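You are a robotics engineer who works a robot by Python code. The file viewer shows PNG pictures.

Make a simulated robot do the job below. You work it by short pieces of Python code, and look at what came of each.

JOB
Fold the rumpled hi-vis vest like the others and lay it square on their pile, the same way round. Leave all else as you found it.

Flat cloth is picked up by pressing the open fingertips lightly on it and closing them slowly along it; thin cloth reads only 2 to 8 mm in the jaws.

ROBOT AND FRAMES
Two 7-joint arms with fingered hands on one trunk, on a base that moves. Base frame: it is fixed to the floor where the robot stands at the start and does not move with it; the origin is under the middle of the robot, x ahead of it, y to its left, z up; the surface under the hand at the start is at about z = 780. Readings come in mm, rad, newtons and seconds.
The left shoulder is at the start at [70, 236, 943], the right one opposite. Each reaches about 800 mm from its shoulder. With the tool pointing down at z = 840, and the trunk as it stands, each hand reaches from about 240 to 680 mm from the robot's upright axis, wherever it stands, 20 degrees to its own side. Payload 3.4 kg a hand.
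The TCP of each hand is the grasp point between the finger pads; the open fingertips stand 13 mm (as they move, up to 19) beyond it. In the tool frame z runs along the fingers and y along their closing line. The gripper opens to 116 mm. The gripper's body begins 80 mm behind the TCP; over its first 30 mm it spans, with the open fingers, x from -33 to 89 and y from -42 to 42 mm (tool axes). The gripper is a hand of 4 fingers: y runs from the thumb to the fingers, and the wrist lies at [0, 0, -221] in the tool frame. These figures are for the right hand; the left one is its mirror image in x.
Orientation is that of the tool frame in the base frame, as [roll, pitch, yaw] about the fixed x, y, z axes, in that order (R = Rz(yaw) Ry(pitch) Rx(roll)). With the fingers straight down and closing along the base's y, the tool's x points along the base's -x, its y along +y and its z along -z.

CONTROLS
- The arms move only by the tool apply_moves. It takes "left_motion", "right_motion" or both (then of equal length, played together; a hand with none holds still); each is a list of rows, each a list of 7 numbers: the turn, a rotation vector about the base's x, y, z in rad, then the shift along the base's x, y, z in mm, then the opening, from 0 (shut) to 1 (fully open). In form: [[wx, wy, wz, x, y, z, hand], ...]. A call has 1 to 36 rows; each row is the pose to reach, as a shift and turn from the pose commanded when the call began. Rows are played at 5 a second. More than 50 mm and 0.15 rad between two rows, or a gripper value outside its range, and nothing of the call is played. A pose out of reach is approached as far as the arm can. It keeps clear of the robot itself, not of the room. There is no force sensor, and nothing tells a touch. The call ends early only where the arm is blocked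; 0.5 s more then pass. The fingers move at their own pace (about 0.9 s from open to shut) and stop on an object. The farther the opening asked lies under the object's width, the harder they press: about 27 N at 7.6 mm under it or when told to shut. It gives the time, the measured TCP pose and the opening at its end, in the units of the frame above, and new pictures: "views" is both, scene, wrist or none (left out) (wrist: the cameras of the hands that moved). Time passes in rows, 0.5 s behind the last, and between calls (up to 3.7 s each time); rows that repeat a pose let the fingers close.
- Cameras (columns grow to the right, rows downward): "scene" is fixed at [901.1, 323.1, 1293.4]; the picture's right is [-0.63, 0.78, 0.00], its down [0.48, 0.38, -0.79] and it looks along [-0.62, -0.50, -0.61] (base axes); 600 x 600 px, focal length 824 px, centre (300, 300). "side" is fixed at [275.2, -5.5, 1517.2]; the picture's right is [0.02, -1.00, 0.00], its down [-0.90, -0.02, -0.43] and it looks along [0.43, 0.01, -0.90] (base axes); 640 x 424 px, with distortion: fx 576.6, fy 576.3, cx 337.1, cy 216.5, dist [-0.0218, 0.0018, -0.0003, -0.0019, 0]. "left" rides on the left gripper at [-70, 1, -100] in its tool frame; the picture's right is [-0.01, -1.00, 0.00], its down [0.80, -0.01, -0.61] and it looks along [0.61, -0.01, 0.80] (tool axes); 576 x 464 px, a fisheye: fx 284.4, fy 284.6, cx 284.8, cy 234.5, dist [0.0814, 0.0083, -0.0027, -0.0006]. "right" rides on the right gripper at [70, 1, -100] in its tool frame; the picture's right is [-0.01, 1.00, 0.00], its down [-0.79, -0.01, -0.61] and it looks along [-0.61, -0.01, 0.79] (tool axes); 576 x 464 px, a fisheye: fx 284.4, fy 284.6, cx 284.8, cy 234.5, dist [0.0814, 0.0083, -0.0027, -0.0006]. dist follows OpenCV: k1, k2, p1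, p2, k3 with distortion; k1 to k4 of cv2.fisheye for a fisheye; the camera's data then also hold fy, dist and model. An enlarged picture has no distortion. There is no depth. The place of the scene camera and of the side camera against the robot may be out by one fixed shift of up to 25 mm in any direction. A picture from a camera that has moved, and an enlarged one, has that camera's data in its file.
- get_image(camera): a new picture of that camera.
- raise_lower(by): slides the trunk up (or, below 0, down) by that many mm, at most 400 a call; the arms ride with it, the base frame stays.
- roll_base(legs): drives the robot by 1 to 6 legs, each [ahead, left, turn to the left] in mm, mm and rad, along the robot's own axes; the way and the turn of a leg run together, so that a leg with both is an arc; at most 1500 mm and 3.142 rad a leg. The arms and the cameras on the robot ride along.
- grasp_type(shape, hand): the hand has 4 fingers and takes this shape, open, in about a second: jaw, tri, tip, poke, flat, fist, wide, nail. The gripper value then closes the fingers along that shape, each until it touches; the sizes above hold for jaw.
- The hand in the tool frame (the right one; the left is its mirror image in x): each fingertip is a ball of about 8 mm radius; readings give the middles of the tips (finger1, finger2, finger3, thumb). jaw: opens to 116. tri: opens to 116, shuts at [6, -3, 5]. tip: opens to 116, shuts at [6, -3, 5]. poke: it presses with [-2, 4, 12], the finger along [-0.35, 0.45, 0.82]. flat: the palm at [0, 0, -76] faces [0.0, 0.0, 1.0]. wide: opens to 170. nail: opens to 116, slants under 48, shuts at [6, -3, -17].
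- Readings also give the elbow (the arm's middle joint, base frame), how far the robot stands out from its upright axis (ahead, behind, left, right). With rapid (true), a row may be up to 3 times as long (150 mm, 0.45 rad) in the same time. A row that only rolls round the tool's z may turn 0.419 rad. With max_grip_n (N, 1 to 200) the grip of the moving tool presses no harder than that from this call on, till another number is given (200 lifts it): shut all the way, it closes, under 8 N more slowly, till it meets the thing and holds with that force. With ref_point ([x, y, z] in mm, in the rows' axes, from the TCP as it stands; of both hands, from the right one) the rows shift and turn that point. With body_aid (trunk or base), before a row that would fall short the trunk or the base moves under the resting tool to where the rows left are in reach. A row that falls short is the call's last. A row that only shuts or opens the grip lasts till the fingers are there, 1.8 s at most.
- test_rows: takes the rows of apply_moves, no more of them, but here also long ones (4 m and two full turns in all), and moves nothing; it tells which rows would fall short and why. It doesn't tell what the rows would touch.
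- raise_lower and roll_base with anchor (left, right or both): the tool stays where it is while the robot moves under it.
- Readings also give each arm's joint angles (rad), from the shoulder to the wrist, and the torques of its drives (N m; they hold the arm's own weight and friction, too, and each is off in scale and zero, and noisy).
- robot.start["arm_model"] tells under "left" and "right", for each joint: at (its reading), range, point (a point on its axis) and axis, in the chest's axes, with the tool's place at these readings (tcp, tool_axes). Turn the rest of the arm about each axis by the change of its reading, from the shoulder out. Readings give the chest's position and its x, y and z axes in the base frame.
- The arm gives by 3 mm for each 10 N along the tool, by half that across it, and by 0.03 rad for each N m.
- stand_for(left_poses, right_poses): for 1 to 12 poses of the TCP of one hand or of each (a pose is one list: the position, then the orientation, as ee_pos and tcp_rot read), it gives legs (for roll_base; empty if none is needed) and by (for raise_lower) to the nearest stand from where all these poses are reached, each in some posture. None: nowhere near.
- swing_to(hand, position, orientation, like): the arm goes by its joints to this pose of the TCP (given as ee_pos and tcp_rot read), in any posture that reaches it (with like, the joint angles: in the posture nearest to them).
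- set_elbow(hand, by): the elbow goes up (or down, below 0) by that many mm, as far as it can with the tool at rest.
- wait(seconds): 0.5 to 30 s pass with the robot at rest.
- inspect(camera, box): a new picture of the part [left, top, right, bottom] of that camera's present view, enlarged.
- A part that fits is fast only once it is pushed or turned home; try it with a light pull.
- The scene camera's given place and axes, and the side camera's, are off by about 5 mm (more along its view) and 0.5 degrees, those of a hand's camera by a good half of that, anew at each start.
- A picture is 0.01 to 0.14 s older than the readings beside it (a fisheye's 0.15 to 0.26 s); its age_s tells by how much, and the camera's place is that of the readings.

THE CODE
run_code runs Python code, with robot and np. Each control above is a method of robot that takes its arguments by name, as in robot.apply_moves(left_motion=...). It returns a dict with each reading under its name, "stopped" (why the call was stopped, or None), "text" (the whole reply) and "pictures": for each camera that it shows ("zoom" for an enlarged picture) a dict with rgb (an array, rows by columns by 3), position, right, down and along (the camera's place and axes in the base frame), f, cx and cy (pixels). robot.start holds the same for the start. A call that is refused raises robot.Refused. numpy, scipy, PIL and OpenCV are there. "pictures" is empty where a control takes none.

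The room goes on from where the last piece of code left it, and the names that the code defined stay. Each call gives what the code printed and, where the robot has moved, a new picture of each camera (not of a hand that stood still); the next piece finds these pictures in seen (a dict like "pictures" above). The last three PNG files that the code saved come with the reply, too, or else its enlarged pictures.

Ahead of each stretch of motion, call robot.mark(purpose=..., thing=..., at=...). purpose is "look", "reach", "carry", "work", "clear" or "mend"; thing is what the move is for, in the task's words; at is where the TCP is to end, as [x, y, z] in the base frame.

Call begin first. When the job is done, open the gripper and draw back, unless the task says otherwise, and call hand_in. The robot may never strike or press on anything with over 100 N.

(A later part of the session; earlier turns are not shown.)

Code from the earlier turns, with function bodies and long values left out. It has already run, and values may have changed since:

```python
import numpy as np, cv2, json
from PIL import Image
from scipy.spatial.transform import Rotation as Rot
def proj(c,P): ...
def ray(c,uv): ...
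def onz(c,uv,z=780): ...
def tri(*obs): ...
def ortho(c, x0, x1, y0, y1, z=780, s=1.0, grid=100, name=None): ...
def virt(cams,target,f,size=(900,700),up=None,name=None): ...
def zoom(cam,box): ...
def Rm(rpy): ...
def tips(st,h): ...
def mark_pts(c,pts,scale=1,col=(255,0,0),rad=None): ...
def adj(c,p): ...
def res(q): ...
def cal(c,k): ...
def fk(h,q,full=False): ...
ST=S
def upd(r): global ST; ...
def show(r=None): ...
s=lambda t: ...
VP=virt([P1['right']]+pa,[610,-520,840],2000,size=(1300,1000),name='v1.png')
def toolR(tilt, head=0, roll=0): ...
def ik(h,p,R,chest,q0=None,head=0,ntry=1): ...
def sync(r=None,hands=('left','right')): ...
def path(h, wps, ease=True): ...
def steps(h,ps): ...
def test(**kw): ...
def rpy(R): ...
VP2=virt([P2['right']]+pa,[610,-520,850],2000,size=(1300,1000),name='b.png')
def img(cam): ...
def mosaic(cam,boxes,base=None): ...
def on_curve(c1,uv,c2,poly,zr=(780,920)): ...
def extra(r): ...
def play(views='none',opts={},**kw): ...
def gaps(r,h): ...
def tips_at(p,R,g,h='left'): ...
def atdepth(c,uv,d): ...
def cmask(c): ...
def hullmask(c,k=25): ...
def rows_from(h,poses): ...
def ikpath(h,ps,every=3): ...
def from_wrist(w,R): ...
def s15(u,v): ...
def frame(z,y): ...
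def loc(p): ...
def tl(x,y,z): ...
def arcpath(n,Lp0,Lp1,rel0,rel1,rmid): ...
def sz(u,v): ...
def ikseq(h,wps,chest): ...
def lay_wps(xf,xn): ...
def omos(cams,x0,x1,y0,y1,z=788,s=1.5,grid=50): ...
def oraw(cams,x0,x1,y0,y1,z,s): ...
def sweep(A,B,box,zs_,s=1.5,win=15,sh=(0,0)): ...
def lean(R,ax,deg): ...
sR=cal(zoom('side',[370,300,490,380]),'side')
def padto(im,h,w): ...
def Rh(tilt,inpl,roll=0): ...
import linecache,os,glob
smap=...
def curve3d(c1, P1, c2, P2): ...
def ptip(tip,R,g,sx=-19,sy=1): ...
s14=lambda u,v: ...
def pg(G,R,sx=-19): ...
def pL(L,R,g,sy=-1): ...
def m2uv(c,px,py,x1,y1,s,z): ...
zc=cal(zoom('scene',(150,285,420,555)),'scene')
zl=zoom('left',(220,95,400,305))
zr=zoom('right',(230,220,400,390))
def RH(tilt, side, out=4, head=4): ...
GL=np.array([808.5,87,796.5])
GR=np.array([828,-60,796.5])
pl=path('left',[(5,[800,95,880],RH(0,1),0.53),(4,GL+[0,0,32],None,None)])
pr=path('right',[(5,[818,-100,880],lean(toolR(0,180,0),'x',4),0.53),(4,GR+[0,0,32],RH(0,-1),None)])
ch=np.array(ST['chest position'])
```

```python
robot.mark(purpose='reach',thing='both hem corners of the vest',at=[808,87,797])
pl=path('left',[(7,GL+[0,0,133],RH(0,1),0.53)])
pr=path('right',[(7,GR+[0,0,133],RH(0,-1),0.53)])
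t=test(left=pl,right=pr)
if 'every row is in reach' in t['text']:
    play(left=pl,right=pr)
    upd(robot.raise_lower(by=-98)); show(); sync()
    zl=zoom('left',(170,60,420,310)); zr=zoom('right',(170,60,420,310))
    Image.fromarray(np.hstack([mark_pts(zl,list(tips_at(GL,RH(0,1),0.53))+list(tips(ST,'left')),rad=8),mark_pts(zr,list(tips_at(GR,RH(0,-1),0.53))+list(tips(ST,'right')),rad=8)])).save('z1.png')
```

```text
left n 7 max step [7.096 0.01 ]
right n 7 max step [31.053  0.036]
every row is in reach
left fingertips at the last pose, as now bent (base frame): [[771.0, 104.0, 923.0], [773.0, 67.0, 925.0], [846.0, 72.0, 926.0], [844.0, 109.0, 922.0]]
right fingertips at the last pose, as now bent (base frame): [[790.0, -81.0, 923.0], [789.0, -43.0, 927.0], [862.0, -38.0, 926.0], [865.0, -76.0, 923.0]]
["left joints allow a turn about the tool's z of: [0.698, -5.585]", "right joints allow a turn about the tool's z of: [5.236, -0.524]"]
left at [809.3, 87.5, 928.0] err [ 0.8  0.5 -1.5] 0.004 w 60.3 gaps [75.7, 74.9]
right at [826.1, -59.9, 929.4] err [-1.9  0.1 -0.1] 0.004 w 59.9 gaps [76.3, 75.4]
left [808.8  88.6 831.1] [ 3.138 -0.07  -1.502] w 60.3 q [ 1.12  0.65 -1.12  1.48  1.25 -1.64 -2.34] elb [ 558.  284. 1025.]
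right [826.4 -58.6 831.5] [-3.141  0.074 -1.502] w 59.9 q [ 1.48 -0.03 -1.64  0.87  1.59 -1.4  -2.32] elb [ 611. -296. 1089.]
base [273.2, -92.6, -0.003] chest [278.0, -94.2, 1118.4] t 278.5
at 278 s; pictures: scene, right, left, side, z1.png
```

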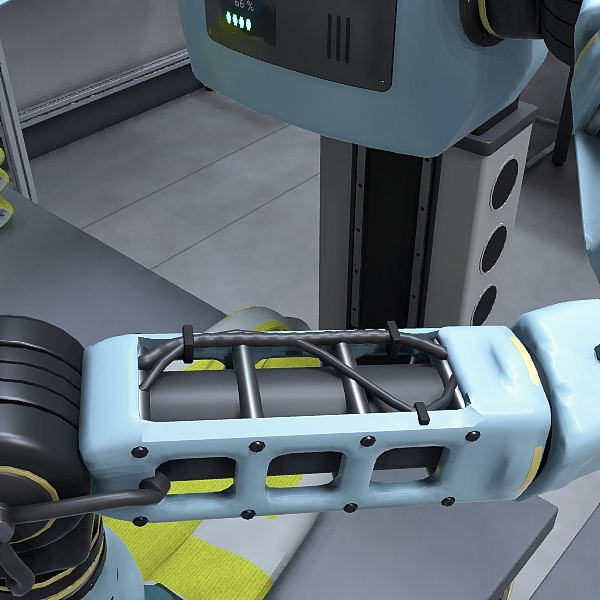

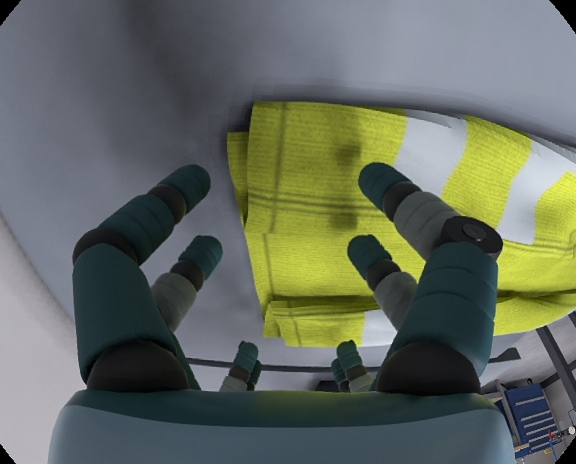

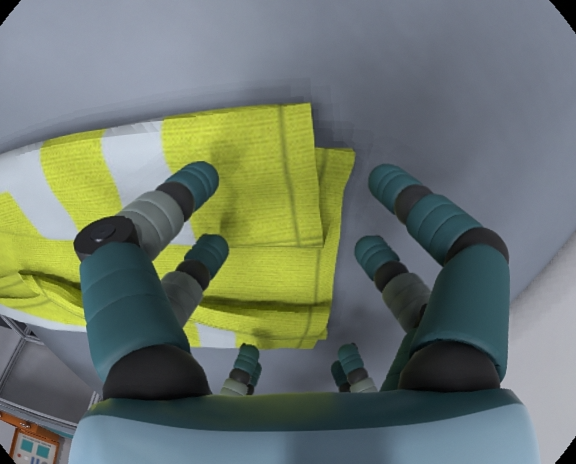

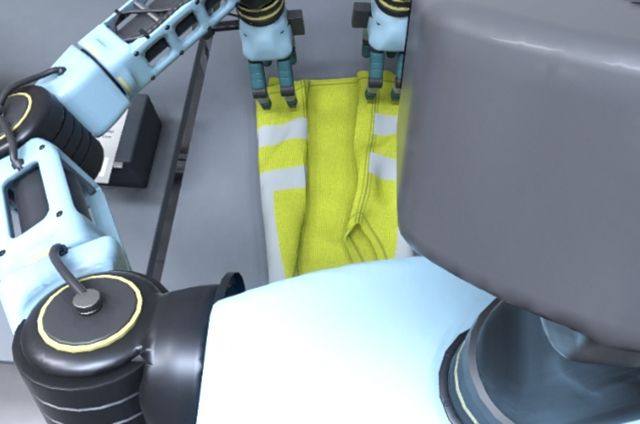

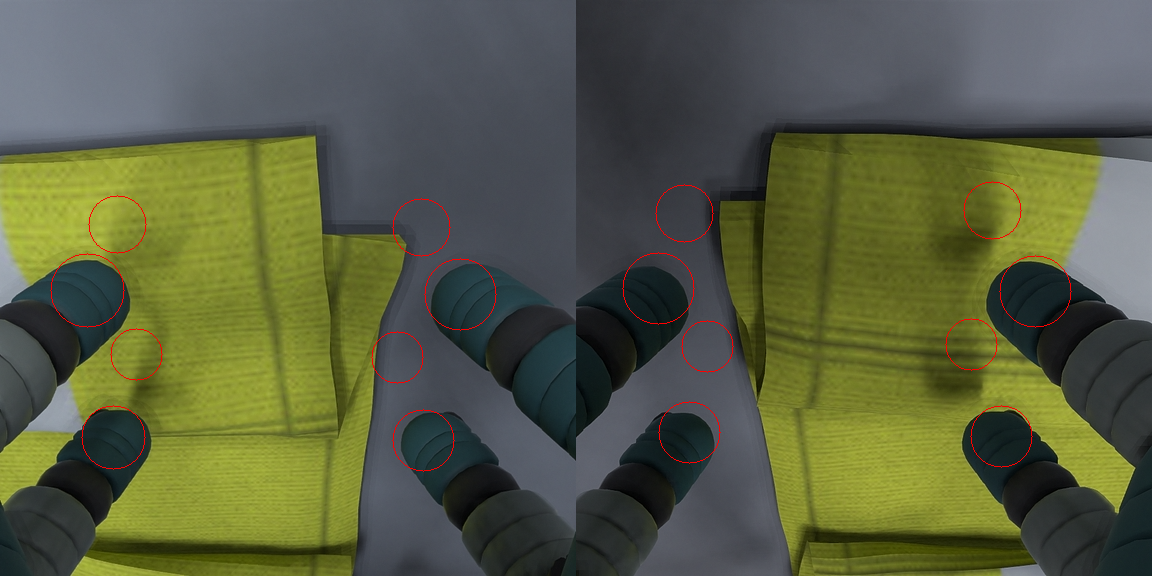

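```python
GL=np.array([806,86,796.5]); GR=np.array([827.5,-59,796.5]); RLp=RH(0,1); RRp=RH(0,-1)
pl=path('left',[(4,GL,RLp,0.53),(1,None,None,None)]); pr=path('right',[(4,GR,RRp,0.53),(1,None,None,None)])
for u in np.r_[np.arange(1,10)/9,1,1]:
    d=np.array([-11*u,-0.8*u,1.5*u*u]); pl.append((GL+d,RLp,0.53*(1-u))); pr.append((GR+d,RRp,0.53*(1-u)))
t=test(left=pl,right=pr)
if 'every row is in reach' in t['text']:
    play(left=pl,right=pr); print(ST['left_fingertips'],ST['right_fingertips'])
    zl=zoom('left',(180,90,400,310)); zr=zoom('right',(180,90,400,310))
    Image.fromarray(np.hstack([zl['rgb'],zr['rgb']])).save('z1.png')
```

```text
left n 16 max step [1.1966e+01 1.0000e-03]
right n 16 max step [1.2038e+01 1.0000e-03]
every row is in reach
left fingertips at the last pose, as now bent (base frame): [[756.0, 101.0, 791.0], [759.0, 63.0, 795.0], [834.0, 68.0, 795.0], [832.0, 106.0, 791.0]]
right fingertips at the last pose, as now bent (base frame): [[781.0, -82.0, 792.0], [778.0, -44.0, 795.0], [854.0, -39.0, 794.0], [857.0, -77.0, 792.0]]
["left joints allow a turn about the tool's z of: [0.698, -5.76]", "right joints allow a turn about the tool's z of: [5.236, -0.698]"]
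left at [794.9, 84.6, 799.5] err [-0.1 -0.6  1.5] 0.002 w 20.7 gaps [20.8, 23.0]
right at [817.8, -61.3, 800.0] err [ 1.3 -1.5  2. ] 0.003 w 19.9 gaps [21.3, 19.4]
[[-18.7, 7.2, 0.1], [19.3, 10.6, 1.1], [18.6, -12.4, 2.1], [-18.6, -13.5, 1.7]] [[19.0, 7.7, 1.5], [-19.5, 8.4, 1.7], [-18.7, -11.0, 2.2], [19.0, -13.6, 1.9]]
at 282 s; pictures: scene, right, left, side, z1.png
```

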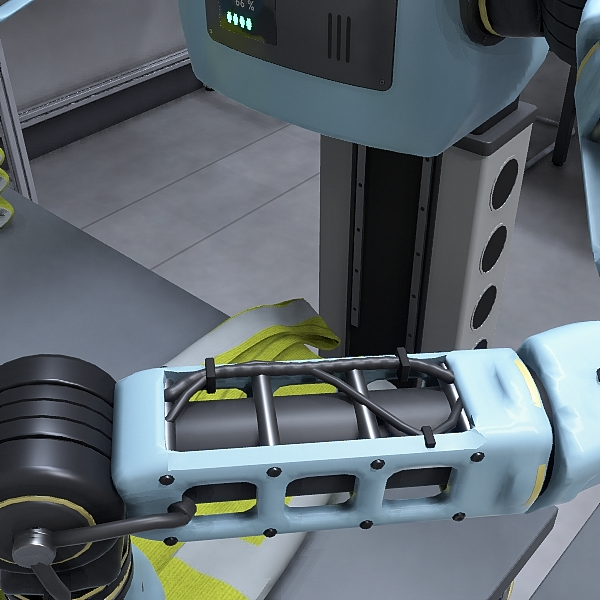

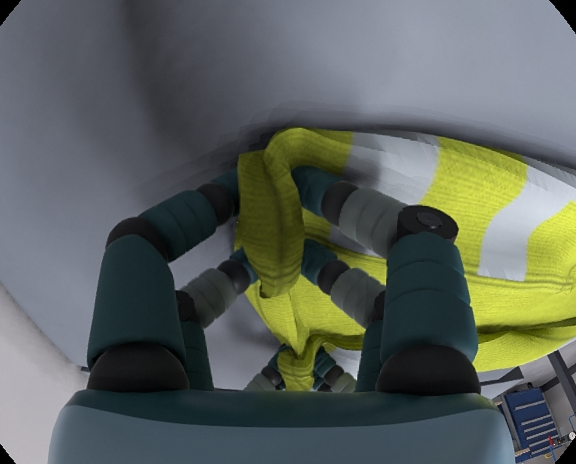

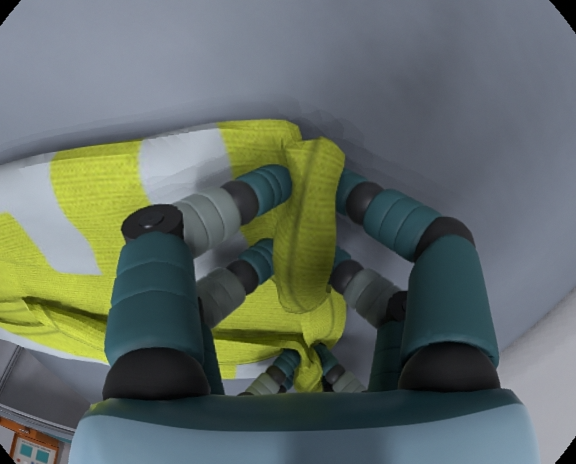

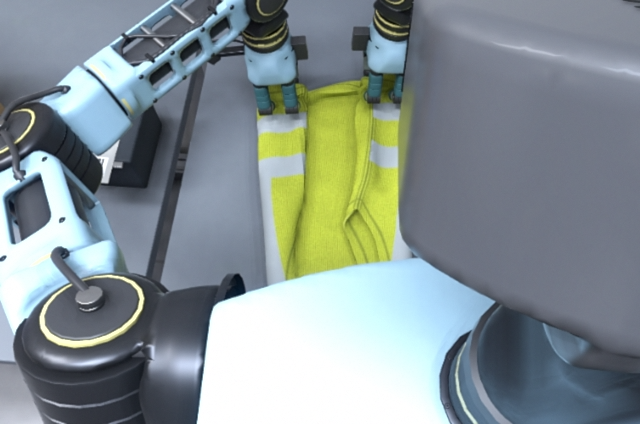

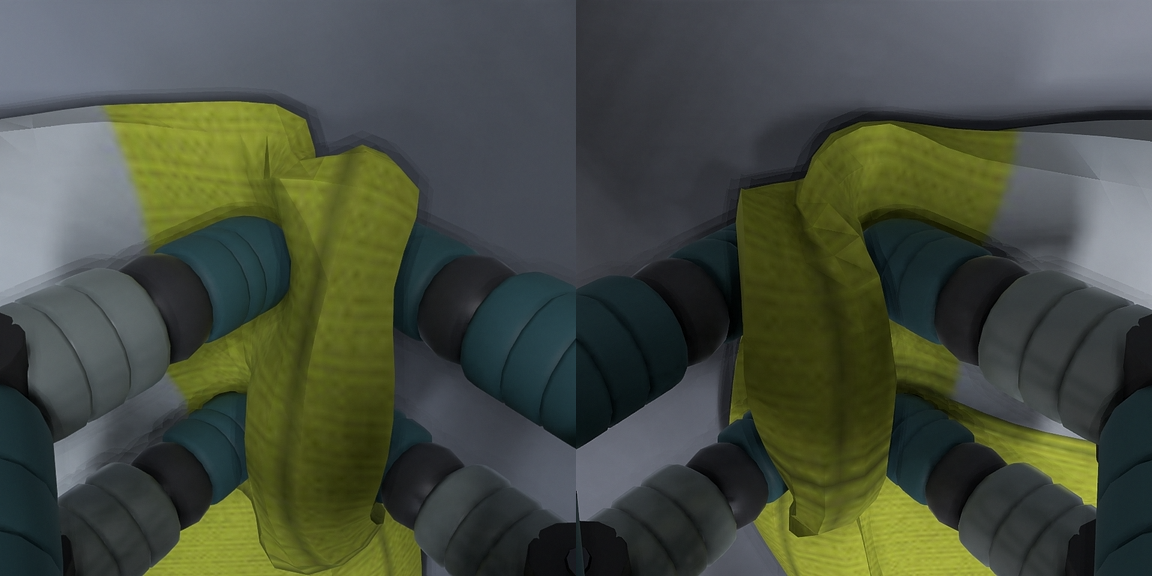

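```python
ch=np.array([83,-94,1118.])
for h,side,y in (('left',1,62),('right',-1,-84)):
    q=None
    for p,R in [((735-195,y+18,890),RH(14,side)),((500,y,850),RH(35,side)),((480,y,822),RH(48,side,6)),((420,y,815),Rh(65,-8*side,180)),((395,y,775),Rh(85,-8*side,180)),((440,y,775),Rh(85,-8*side,180)),((520,y,950),Rh(70,-8*side,180)),((520,y,1100),Rh(45,-8*side,180))]:
        q,e,el=ik(h,p,R,ch,q); print(h,p,q.round(2),round(e,1),el.round())
```

```text
left (540, 80, 890) [ 1.06  0.9  -1.05  2.09  1.16 -1.64 -2.03] 0.0 [ 322.  341. 1038.]
left (500, 62, 850) [ 0.84  1.01 -1.23  2.45  0.53 -1.5  -1.75] 0.0 [ 282.  359. 1014.]
left (480, 62, 822) [ 0.88  1.07 -1.62  2.5   0.   -1.39 -1.5 ] 4.3 [ 270.  368. 1018.]
left (420, 62, 815) [ 0.9   1.07 -2.16  2.5  -0.8  -1.48 -1.23] 7.4 [ 259.  371. 1012.]
left (395, 62, 775) [ 0.7   0.86 -2.26  2.14 -1.24 -1.72 -1.06] 0.0 [262. 335. 958.]
left (440, 62, 775) [ 0.78  0.87 -2.2   2.11 -1.14 -1.62 -1.03] 0.0 [275. 337. 970.]
left (520, 62, 950) [ 1.91  0.78 -2.47  2.5  -0.13 -1.46 -0.97] 40.5 [ 351.  323. 1167.]
left (520, 62, 1100) [ 2.33  1.12 -1.77  2.42  1.44 -1.3  -1.84] 0.0 [ 258.  376. 1215.]
right (540, -66, 890) [ 1.57  0.29 -1.62  1.73  1.34 -1.41 -1.76] 0.0 [ 420. -382. 1118.]
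right (500, -84, 850) [ 1.49  0.38 -1.8   2.14  0.74 -1.45 -1.34] 0.0 [ 413. -405. 1090.]
right (480, -84, 822) [ 1.4   0.33 -2.    2.22  0.32 -1.54 -1.14] 0.0 [ 411. -394. 1062.]
right (420, -84, 815) [ 1.24  0.1  -2.23  2.22 -0.06 -1.96 -0.94] 0.0 [ 404. -334. 1014.]
right (395, -84, 775) [ 0.78  0.16 -2.26  1.87 -0.81 -2.   -1.17] 0.0 [ 329. -352.  911.]
right (440, -84, 775) [ 0.85  0.2  -2.21  1.84 -0.75 -1.89 -1.14] 0.0 [ 343. -362.  925.]
right (520, -84, 950) [ 1.16  0.4  -1.65  2.31 -0.1  -1.78 -1.53] 0.0 [ 391. -409. 1013.]
right (520, -84, 1100) [ 1.46  0.25 -1.02  2.12  0.88 -2.   -1.73] 0.0 [ 421. -374. 1104.]
at 282 s; pictures: none, as the robot has not moved
```

```python
for ch in (np.array([75,-8,1118.]),np.array([85,-8,1178.])):
  for h,side,y in (('left',1,62),('right',-1,-84)):
    q=None
    for p,R in [((690,y+14,915),RH(16,side)),((500,y,850),RH(35,side)),((480,y,822),RH(48,side,6)),((420,y,815),Rh(65,-8*side,180)),((395,y,775),Rh(85,-8*side,180)),((440,y,775),Rh(85,-8*side,180)),((500,y,880),Rh(65,-8*side,180))]:
        q,e,el=ik(h,p,R,ch,q); print(h,p,q.round(2),round(e,1),el.round())
```

```text
left (690, 76, 915) [ 1.34  0.31 -1.16  1.22  1.07 -1.57 -2.28] 0.0 [ 406.  287. 1068.]
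left (500, 62, 850) [ 0.99  0.64 -1.38  2.28  0.49 -1.67 -1.62] 0.0 [342. 370. 993.]
left (480, 62, 822) [ 0.89  0.68 -1.6   2.35  0.03 -1.62 -1.5 ] 0.0 [321. 379. 974.]
left (420, 62, 815) [ 0.79  0.71 -1.95  2.41 -0.61 -1.67 -1.39] 0.0 [295. 385. 953.]
left (395, 62, 775) [ 0.67  0.55 -2.16  2.04 -1.09 -1.8  -1.2 ] 0.0 [282. 352. 916.]
left (440, 62, 775) [ 0.74  0.58 -2.1   2.   -1.01 -1.7  -1.17] 0.0 [295. 356. 929.]
left (500, 62, 880) [ 1.03  0.76 -1.75  2.44 -0.24 -1.56 -1.47] 0.0 [ 327.  395. 1003.]
right (690, -70, 915) [ 1.6   0.31 -1.6   1.17  1.46 -1.32 -2.34] 0.0 [ 411. -301. 1127.]
right (500, -84, 850) [ 1.37  0.75 -1.72  2.32  0.65 -1.39 -1.55] 0.0 [ 356. -410. 1070.]
right (480, -84, 822) [ 1.23  0.77 -1.9   2.4   0.13 -1.42 -1.38] 0.0 [ 342. -415. 1038.]
right (420, -84, 815) [ 1.03  0.63 -2.16  2.42 -0.5  -1.76 -1.22] 0.0 [ 335. -387.  985.]
right (395, -84, 775) [ 0.85  0.44 -2.36  2.04 -0.93 -1.96 -1.09] 0.0 [ 321. -343.  935.]
right (440, -84, 775) [ 0.93  0.48 -2.31  2.01 -0.86 -1.84 -1.05] 0.0 [ 333. -351.  952.]
right (500, -84, 880) [ 1.27  0.73 -1.96  2.45 -0.16 -1.58 -1.31] 0.0 [ 350. -408. 1043.]
left (690, 76, 915) [ 1.22  0.34 -1.2   1.27  1.01 -1.47 -2.25] 0.0 [ 406.  295. 1098.]
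left (500, 62, 850) [ 0.85  0.65 -1.45  2.22  0.31 -1.57 -1.61] 0.0 [ 331.  371. 1026.]
left (480, 62, 822) [ 0.75  0.67 -1.65  2.23 -0.15 -1.51 -1.46] 0.0 [ 308.  376. 1007.]
left (420, 62, 815) [ 0.63  0.69 -1.94  2.21 -0.75 -1.57 -1.31] 0.0 [279. 381. 989.]
left (395, 62, 775) [ 0.51  0.51 -2.1   1.78 -1.16 -1.73 -1.08] 0.0 [262. 339. 952.]
left (440, 62, 775) [ 0.58  0.52 -2.05  1.76 -1.09 -1.64 -1.06] 0.0 [278. 341. 962.]
left (500, 62, 880) [ 0.88  0.74 -1.81  2.31 -0.43 -1.49 -1.4 ] 0.0 [ 318.  391. 1033.]
right (690, -70, 915) [ 1.52  0.33 -1.66  1.23  1.39 -1.22 -2.29] 0.0 [ 419. -307. 1162.]
right (500, -84, 850) [ 1.22  0.73 -1.8   2.26  0.45 -1.34 -1.5 ] 0.0 [ 359. -405. 1097.]
right (480, -84, 822) [ 1.08  0.73 -1.96  2.28 -0.06 -1.36 -1.32] 0.0 [ 342. -407. 1064.]
right (420, -84, 815) [ 0.87  0.61 -2.17  2.22 -0.63 -1.68 -1.15] 0.0 [ 323. -382. 1013.]
right (395, -84, 775) [ 0.68  0.42 -2.31  1.79 -0.99 -1.88 -0.99] 0.0 [ 300. -335.  965.]
right (440, -84, 775) [ 0.75  0.44 -2.26  1.77 -0.93 -1.77 -0.96] 0.0 [ 314. -339.  978.]
right (500, -84, 880) [ 1.11  0.7  -2.02  2.32 -0.35 -1.54 -1.25] 0.0 [ 348. -401. 1067.]
at 282 s; pictures: none, as the robot has not moved
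```

```python
robot.mark(purpose='work',thing='fold the vest in half, hem onto the shoulders',at=[480,62,822])
pl=path('left',[(4,[780,84,838],RH(4,1),0),(4,[735,81,890],RH(10,1),0),(4,[672,76,918],RH(17,1),0)])
pr=path('right',[(4,[802,-62,840],RH(4,-1),0),(4,[753,-66,892],RH(10,-1),0),(4,[685,-71,920],RH(17,-1),0)])
t=test(left=pl,right=pr)
if 'every row is in reach' in t['text']:
    play(left=pl,right=pr)
    r=robot.roll_base(legs=[[-70,0,0],[-131,84,0]],anchor='both'); upd(r); print(r['stopped']); show(); sync()
    sd=smap()
```

```text
left n 12 max step [22.78   0.031]
right n 12 max step [24.296  0.031]
every row is in reach
left fingertips at the last pose, as now bent (base frame): [[664.0, 94.0, 913.0], [664.0, 56.0, 915.0], [685.0, 57.0, 921.0], [685.0, 95.0, 919.0]]
right fingertips at the last pose, as now bent (base frame): [[680.0, -91.0, 915.0], [676.0, -53.0, 917.0], [695.0, -52.0, 922.0], [702.0, -89.0, 921.0]]
["left joints allow a turn about the tool's z of: [1.222, -4.887]", "right joints allow a turn about the tool's z of: [4.887, -1.396]"]
left at [671.6, 75.4, 918.9] err [-0.4 -0.6  0.9] 0.009 w 19.0 gaps [22.1, 23.0]
right at [686.5, -72.9, 921.4] err [ 1.5 -1.9  1.4] 0.005 w 19.1 gaps [22.1, 19.5]
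None
left [674.1  74.7 916.2] [-2.844 -0.072 -1.518] w 19.0 q [ 1.29  0.38 -1.13  1.4   1.04 -1.61 -2.2 ] elb [ 401.  300. 1055.]
right [689.1 -75.2 919.9] [-2.841  0.06  -1.482] w 19.1 q [ 1.64  0.34 -1.64  1.25  1.47 -1.3  -2.3 ] elb [ 408. -312. 1135.]
base [74.7, -9.5, -0.007] chest [77.8, -9.8, 1118.0] t 290.6
at 291 s; pictures: scene, right, left, side, map.png
```

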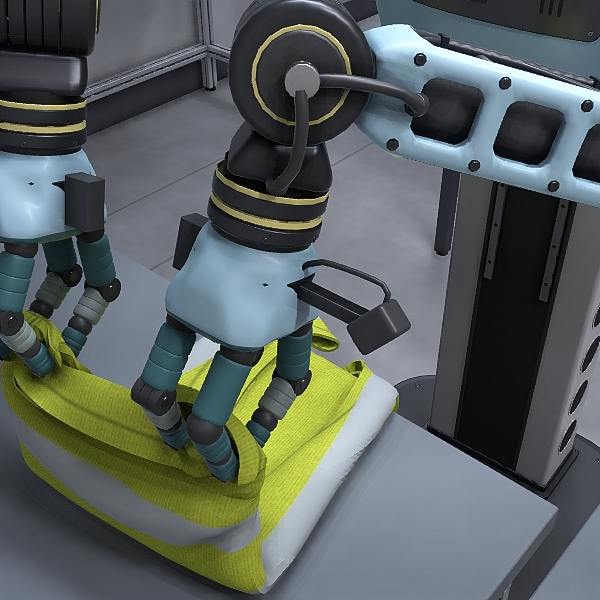

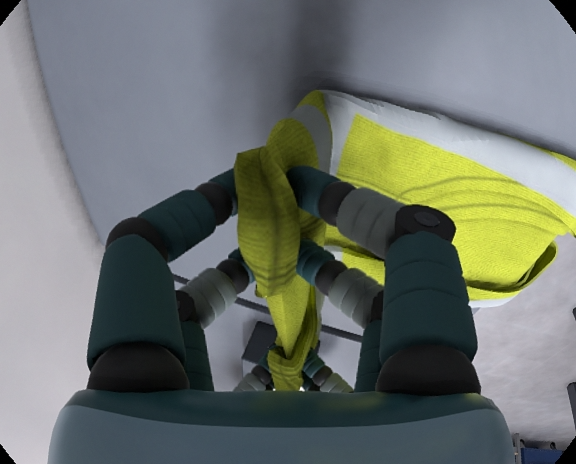

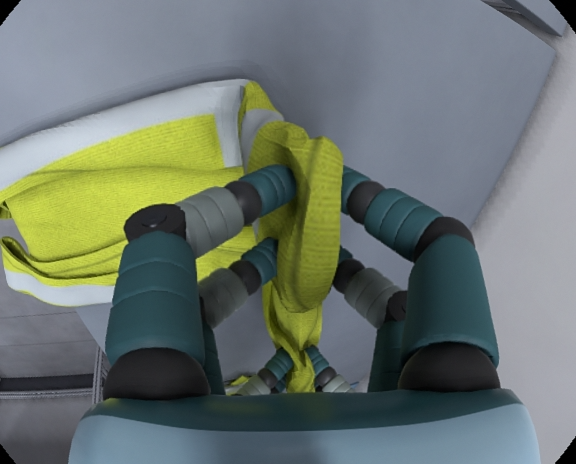

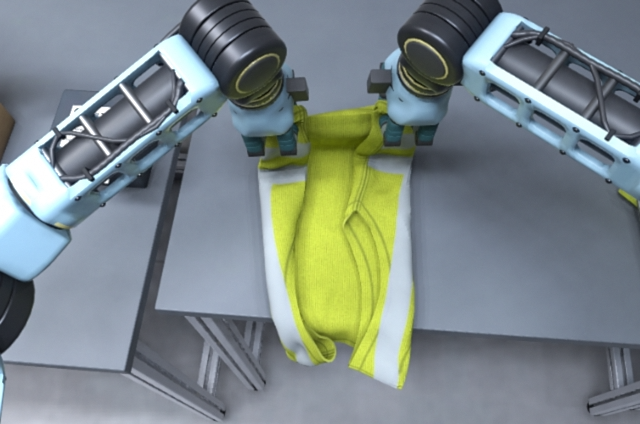

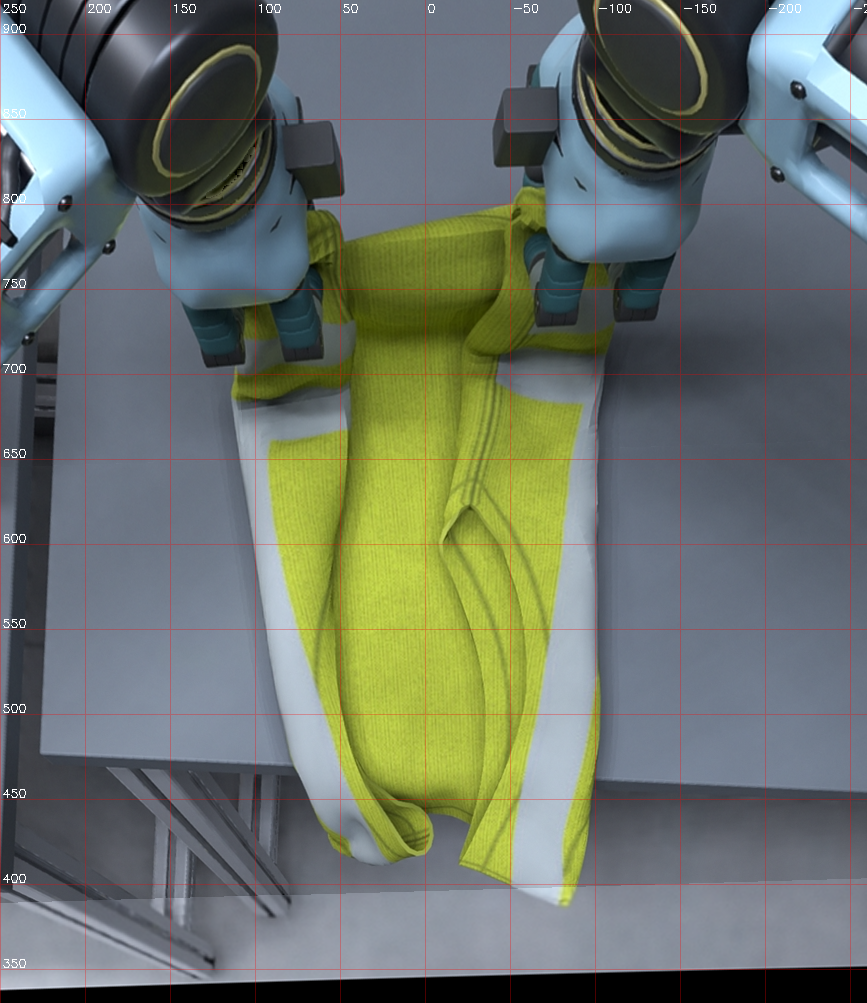

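```python
zs=cal(zoom('side',(260,295,430,405)),'side'); zc=cal(zoom('scene',(280,290,420,430)),'scene')
zl=zoom('left',(0,130,130,320)); zr=zoom('right',(450,130,576,320))
Image.fromarray(cv2.resize(zs['rgb'],None,fx=1.5,fy=1.5,interpolation=cv2.INTER_CUBIC)).save('z1.png')
Image.fromarray(cv2.resize(zc['rgb'],None,fx=1.5,fy=1.5,interpolation=cv2.INTER_CUBIC)).save('z2.png')
Image.fromarray(np.hstack([zl['rgb'],zr['rgb']])).save('z3.png')
```

```text
at 291 s; pictures: z1.png, z2.png, z3.png
```

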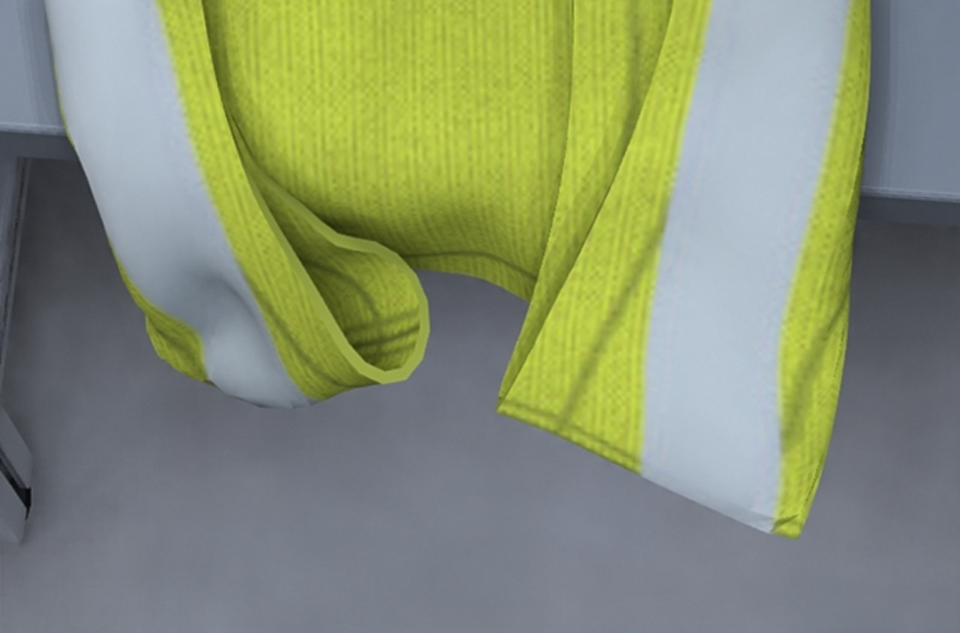

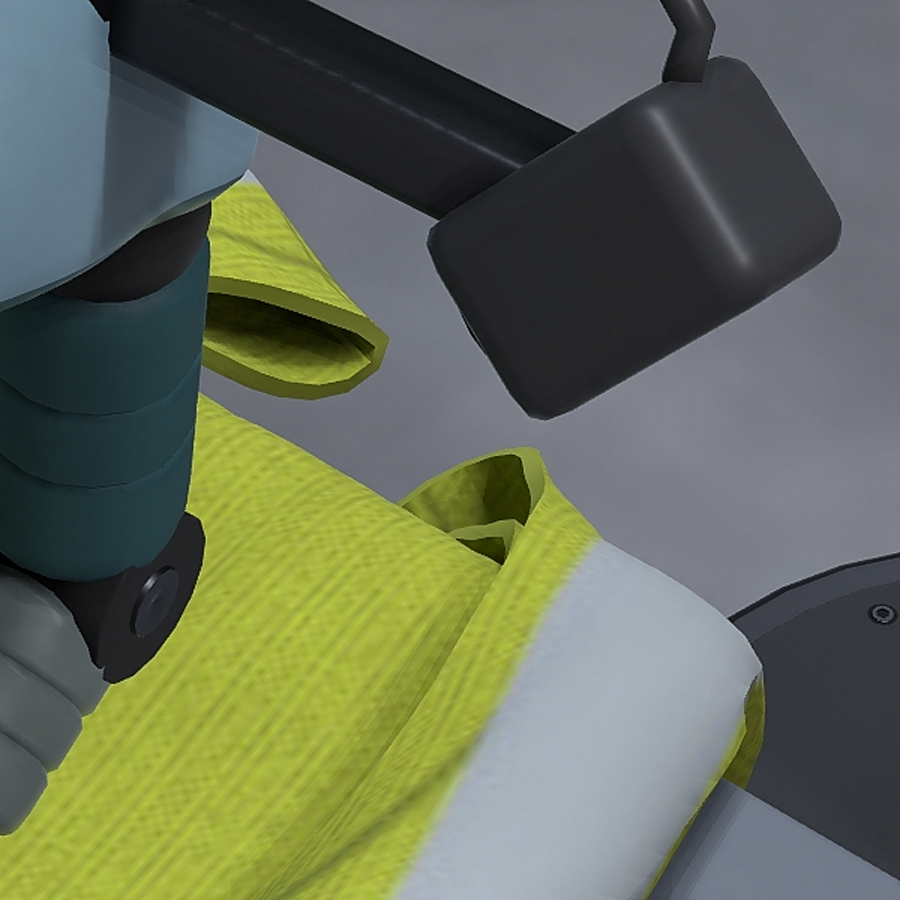

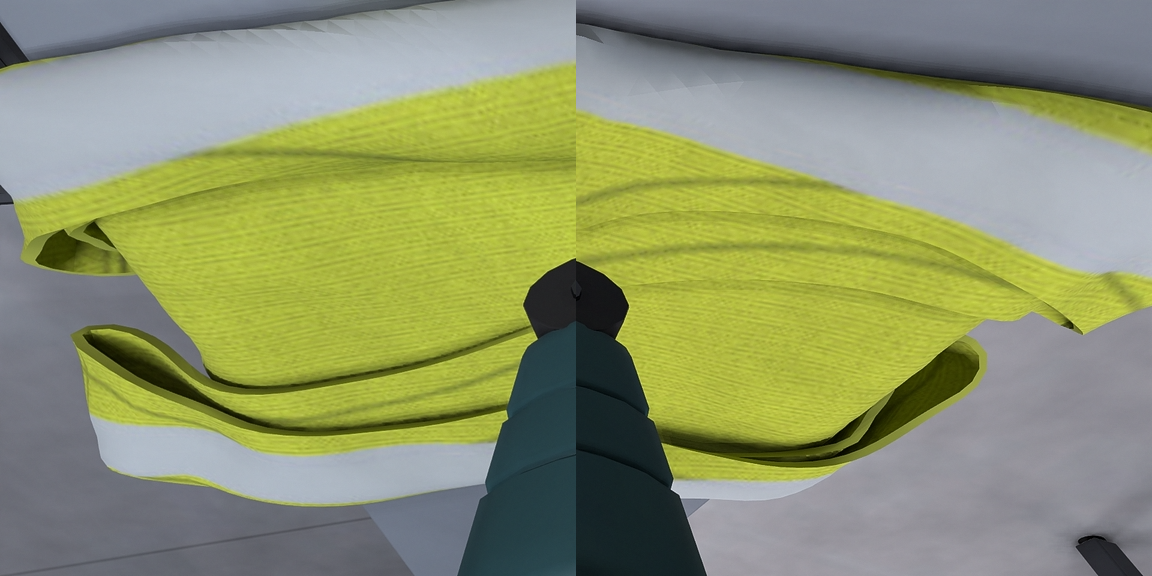

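```python
print('R outer corner',tri((zs,s15(500,408)),(zc,s15(385,340))),tri((zs,s15(500,408)),(zl,(75,335))))
print('R stripe corner',tri((zs,s15(642,473)),(zl,(91,415))),tri((zs,s15(642,473)),(zc,s15(258,182))))
print('R inner corner',tri((zs,s15(798,537)),(zl,(105,468))))
print('L loop near',tri((zs,s15(385,380)),(zc,s15(535,452))),tri((zs,s15(385,380)),(zl,(24,255))))
print('L loop bottom (seam)',tri((zs,s15(424,320)),(zr,(980-576,350))))
print('L stripe edge',tri((zs,s15(312,402)),(zc,s15(598,540))),tri((zs,s15(312,402)),(zl,(15,202))))
print('L outer', tri((zs,s15(150,335)),(zc,s15(763,700))))
print('L ray',[onz(zs,s15(160,355),z).round() for z in (780,760,740,720,700)])
print('neckline',[onz(zs,s15(450,270),z).round() for z in (780,770,760,750)])
```

```text
R outer corner (array([415.5, -20.1, 767.2]), array([1., 1.])) (array([416.2, -21.3, 767.1]), array([0.3, 0.3]))
R stripe corner (array([402.9, -53.6, 772.8]), array([1.8, 1.8])) (array([402.2, -52.5, 772.4]), array([0.4, 0.4]))
R inner corner (array([389.4, -86. , 771.5]), array([0.2, 0.2]))
L loop near (array([420.3,   7.8, 764.3]), array([3.5, 3.5])) (array([421. ,   7.1, 762.7]), array([2.6, 2.6]))
L loop bottom (seam) (array([433.8,  -4.6, 770.3]), array([1.2, 1.2]))
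L stripe edge (array([418.5,  21.8, 753.1]), array([0.6, 0.6])) (array([419.2,  21.8, 750. ]), array([0.5, 0.5]))
L outer (array([432.2,  59.4, 754.1]), array([0.7, 0.7]))
L ray [array([423.,  54., 780.]), array([427.,  56., 760.]), array([431.,  57., 740.]), array([435.,  59., 720.]), array([439.,  61., 700.])]
neckline [array([443.,  -9., 780.]), array([446.,  -9., 770.]), array([448.,  -9., 760.]), array([450.,  -9., 750.])]
at 291 s; pictures: none, as the robot has not moved
```

```python
robot.mark(purpose='work',thing='draw the vest straight and further onto the table',at=[809,86,826])
pl=path('left',[(5,[758,82,878],RH(38,1),0),(5,[809,86,827],RH(54,1),0)])
pr=path('right',[(5,[772,-66,880],RH(38,-1),0),(5,[821,-61,827],RH(54,-1),0)])
t=test(left=pl,right=pr); ikpath('right',pr,4)
if 'every row is in reach' in t['text']:
    play(left=pl,right=pr); sd=smap()
    zs=cal(zoom('side',(260,280,430,390)),'side'); zc=cal(zoom('scene',(240,280,420,460)),'scene')
    Image.fromarray(cv2.resize(zs['rgb'],None,fx=1.5,fy=1.5,interpolation=cv2.INTER_CUBIC)).save('z1.png')
    Image.fromarray(cv2.resize(zc['rgb'],None,fx=1.5,fy=1.5,interpolation=cv2.INTER_CUBIC)).save('z2.png')
```

```text
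left n 10 max step [24.151  0.073]
right n 10 max step [24.14   0.073]
every row is in reach
left fingertips at the last pose, as now bent (base frame): [[804.0, 105.0, 822.0], [804.0, 67.0, 821.0], [819.0, 68.0, 838.0], [819.0, 106.0, 838.0]]
right fingertips at the last pose, as now bent (base frame): [[819.0, -78.0, 821.0], [814.0, -41.0, 821.0], [828.0, -40.0, 836.0], [834.0, -76.0, 837.0]]
  [696. -74. 917.] [ 1.63  0.37 -1.65  1.29  1.4  -1.24 -2.26] 0.0 [ 410. -318. 1133.]
  [772. -66. 880.] [ 1.53  0.28 -1.73  1.11  1.12 -0.91 -2.19] 0.0 [ 415. -294. 1104.]
  [818. -61. 831.] [ 1.38  0.15 -1.79  0.87  0.78 -0.62 -2.  ] 0.0 [ 413. -260. 1062.]
  [821. -61. 827.] [ 1.36  0.16 -1.79  0.87  0.65 -0.59 -1.89] 0.0 [ 412. -261. 1055.]
["left joints allow a turn about the tool's z of: [1.745, -3.84]", "right joints allow a turn about the tool's z of: [5.411, -1.571]"]
left at [808.4, 85.9, 827.4] err [-0.6 -0.1  0.4] 0.005 w 18.0 gaps [20.4, 21.8]
right at [820.9, -60.2, 827.3] err [-0.1  0.8  0.3] 0.004 w 18.2 gaps [22.3, 18.7]
at 294 s; pictures: scene, right, left, side, map.png, z1.png, z2.png
```

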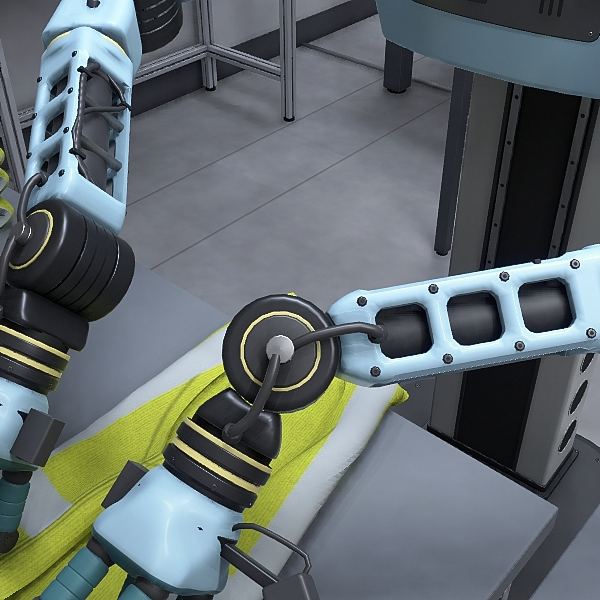

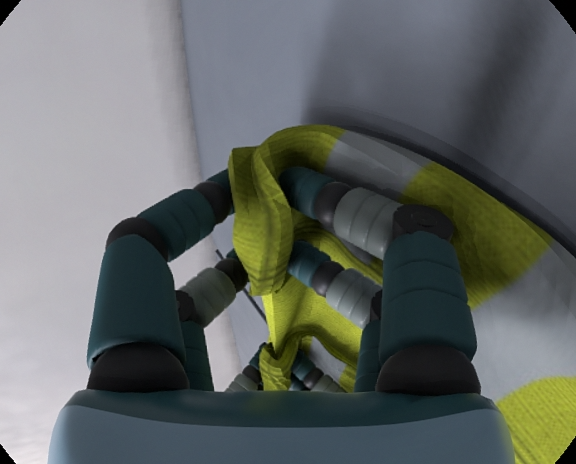

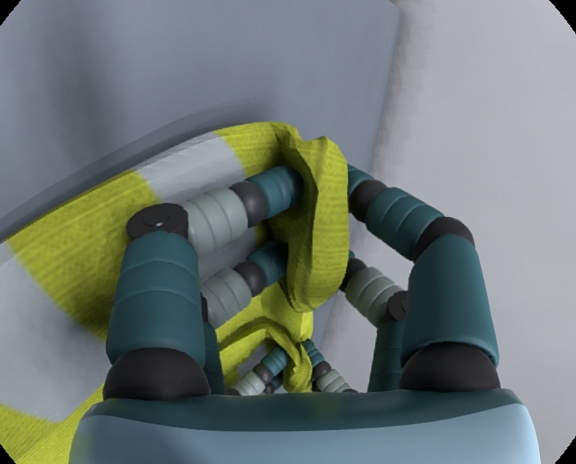

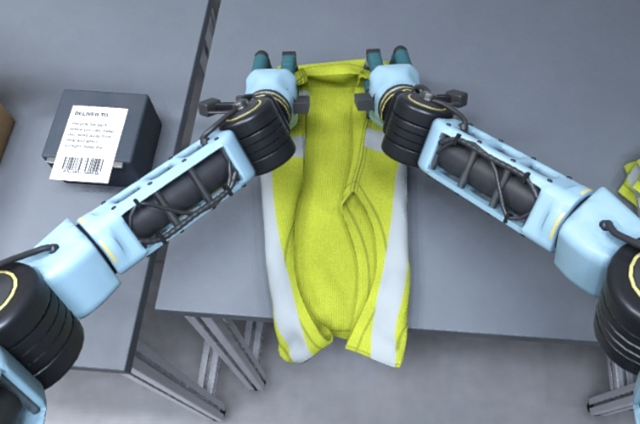

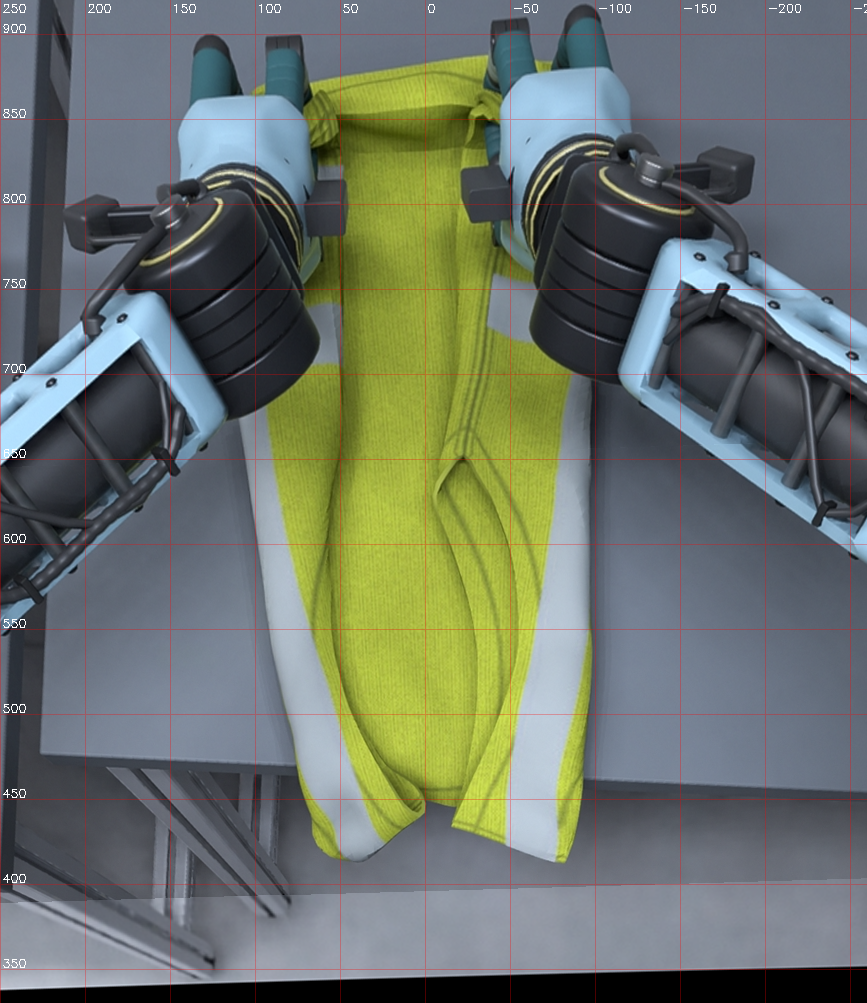

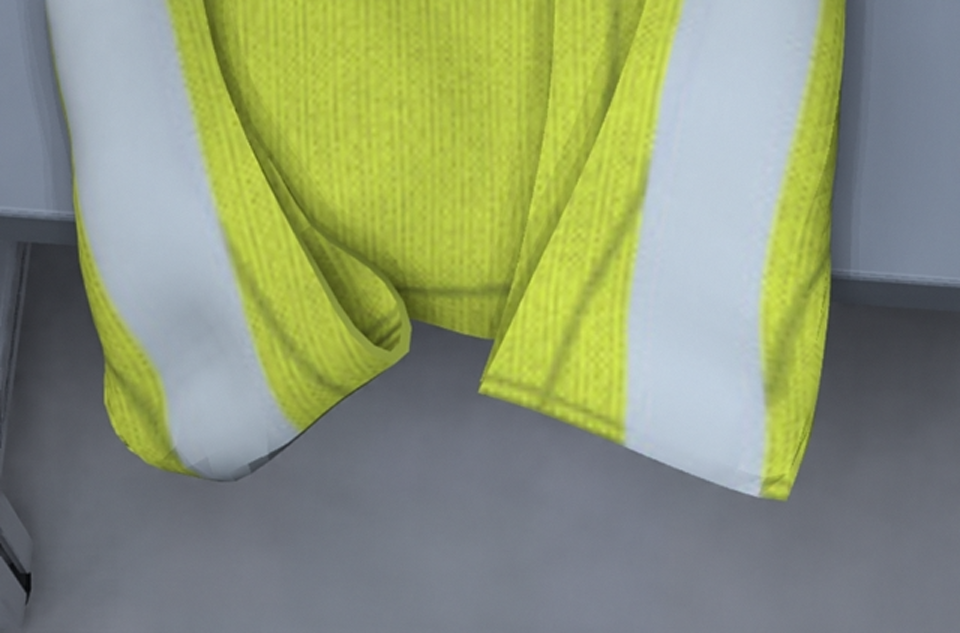

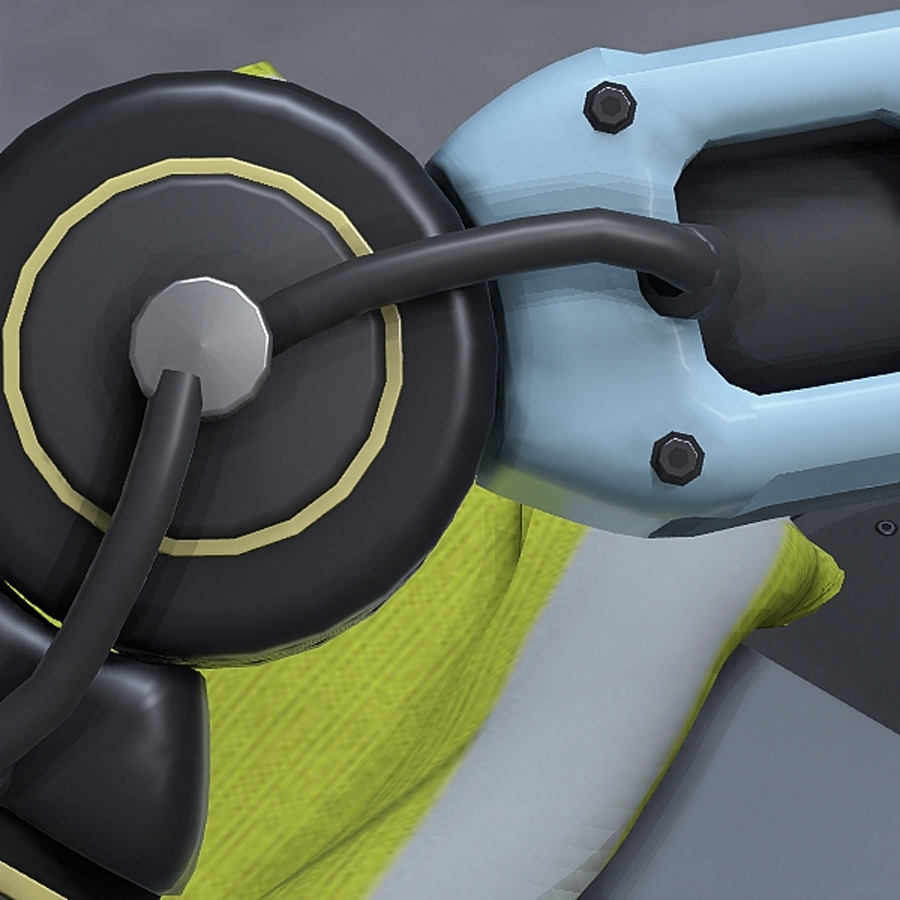

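```python
robot.mark(purpose='work',thing='fold the vest in half, hem onto the shoulders',at=[476,64,814])
pl=path('left',[(4,[775,84,878],RH(44,1),0),(4,[700,78,920],RH(38,1),0),(4,[610,66,918],RH(38,1,6,1),0),(4,[525,52,875],RH(44,1,6,-2),0),(4,[478,46,826],RH(48,1,4,-3),0),(2,[475,46,814],None,0),(4,[474,65,814],RH(48,1,3,0),0)])
pr=path('right',[(4,[786,-62,878],RH(44,-1),0),(4,[710,-65,920],RH(38,-1),0),(4,[617,-66,918],RH(38,-1,6,6),0),(4,[530,-65,875],RH(44,-1,6,8),0),(4,[481,-64,826],RH(48,-1,4,8),0),(2,[478,-64,814],None,0),(4,[478,-82,814],RH(48,-1,3,5),0)])
t=test(left=pl,right=pr); ikpath('left',pl,5)
if 'every row is in reach' in t['text']:
    play(left=pl,right=pr); sd=smap(y0=-200,y1=200,x1=720,z=800)
    zc=cal(zoom('scene',(130,280,450,600)),'scene')
    Image.fromarray(cv2.resize(zc['rgb'],None,fx=1.5,fy=1.5,interpolation=cv2.INTER_CUBIC)).save('z2.png')
```

```text
left n 26 max step [25.971  0.044]
right n 26 max step [26.103  0.044]
every row is in reach
left fingertips at the last pose, as now bent (base frame): [[471.0, 84.0, 812.0], [468.0, 46.0, 811.0], [485.0, 46.0, 824.0], [488.0, 84.0, 824.0]]
right fingertips at the last pose, as now bent (base frame): [[476.0, -100.0, 811.0], [471.0, -62.0, 811.0], [487.0, -60.0, 822.0], [493.0, -98.0, 824.0]]
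  [806.  86. 833.] [ 1.13  0.28 -1.3   1.06  0.39 -0.88 -2.05] 0.0 [ 393.  274. 1010.]
  [742.  82. 905.] [ 1.22  0.42 -1.22  1.43  0.66 -1.26 -2.12] 0.0 [ 394.  312. 1038.]
  [633.  69. 919.] [ 1.16  0.6  -1.21  1.92  0.7  -1.47 -1.95] 0.0 [ 371.  358. 1032.]
  [525.  52. 875.] [ 0.99  0.7  -1.37  2.32  0.37 -1.53 -1.73] 0.0 [338. 381. 998.]
  [476.  46. 818.] [ 0.85  0.68 -1.58  2.36  0.   -1.57 -1.59] 0.0 [319. 375. 965.]
  [474.  65. 814.] [ 0.83  0.7  -1.59  2.37 -0.02 -1.61 -1.56] 0.0 [312. 382. 965.]
  [474.  65. 814.] [ 0.83  0.7  -1.59  2.37 -0.02 -1.61 -1.56] 0.0 [312. 382. 965.]
["left joints allow a turn about the tool's z of: [2.618, -4.887]", "right joints allow a turn about the tool's z of: [5.934, -2.443]"]
left at [472.8, 65.4, 815.0] err [-1.2  0.4  1. ] 0.006 w 17.2 gaps [22.0, 22.0]
right at [477.2, -81.0, 814.5] err [-0.8  1.   0.5] 0.006 w 17.5 gaps [21.6, 18.7]
at 300 s; pictures: scene, right, left, side, map.png, z2.png
```

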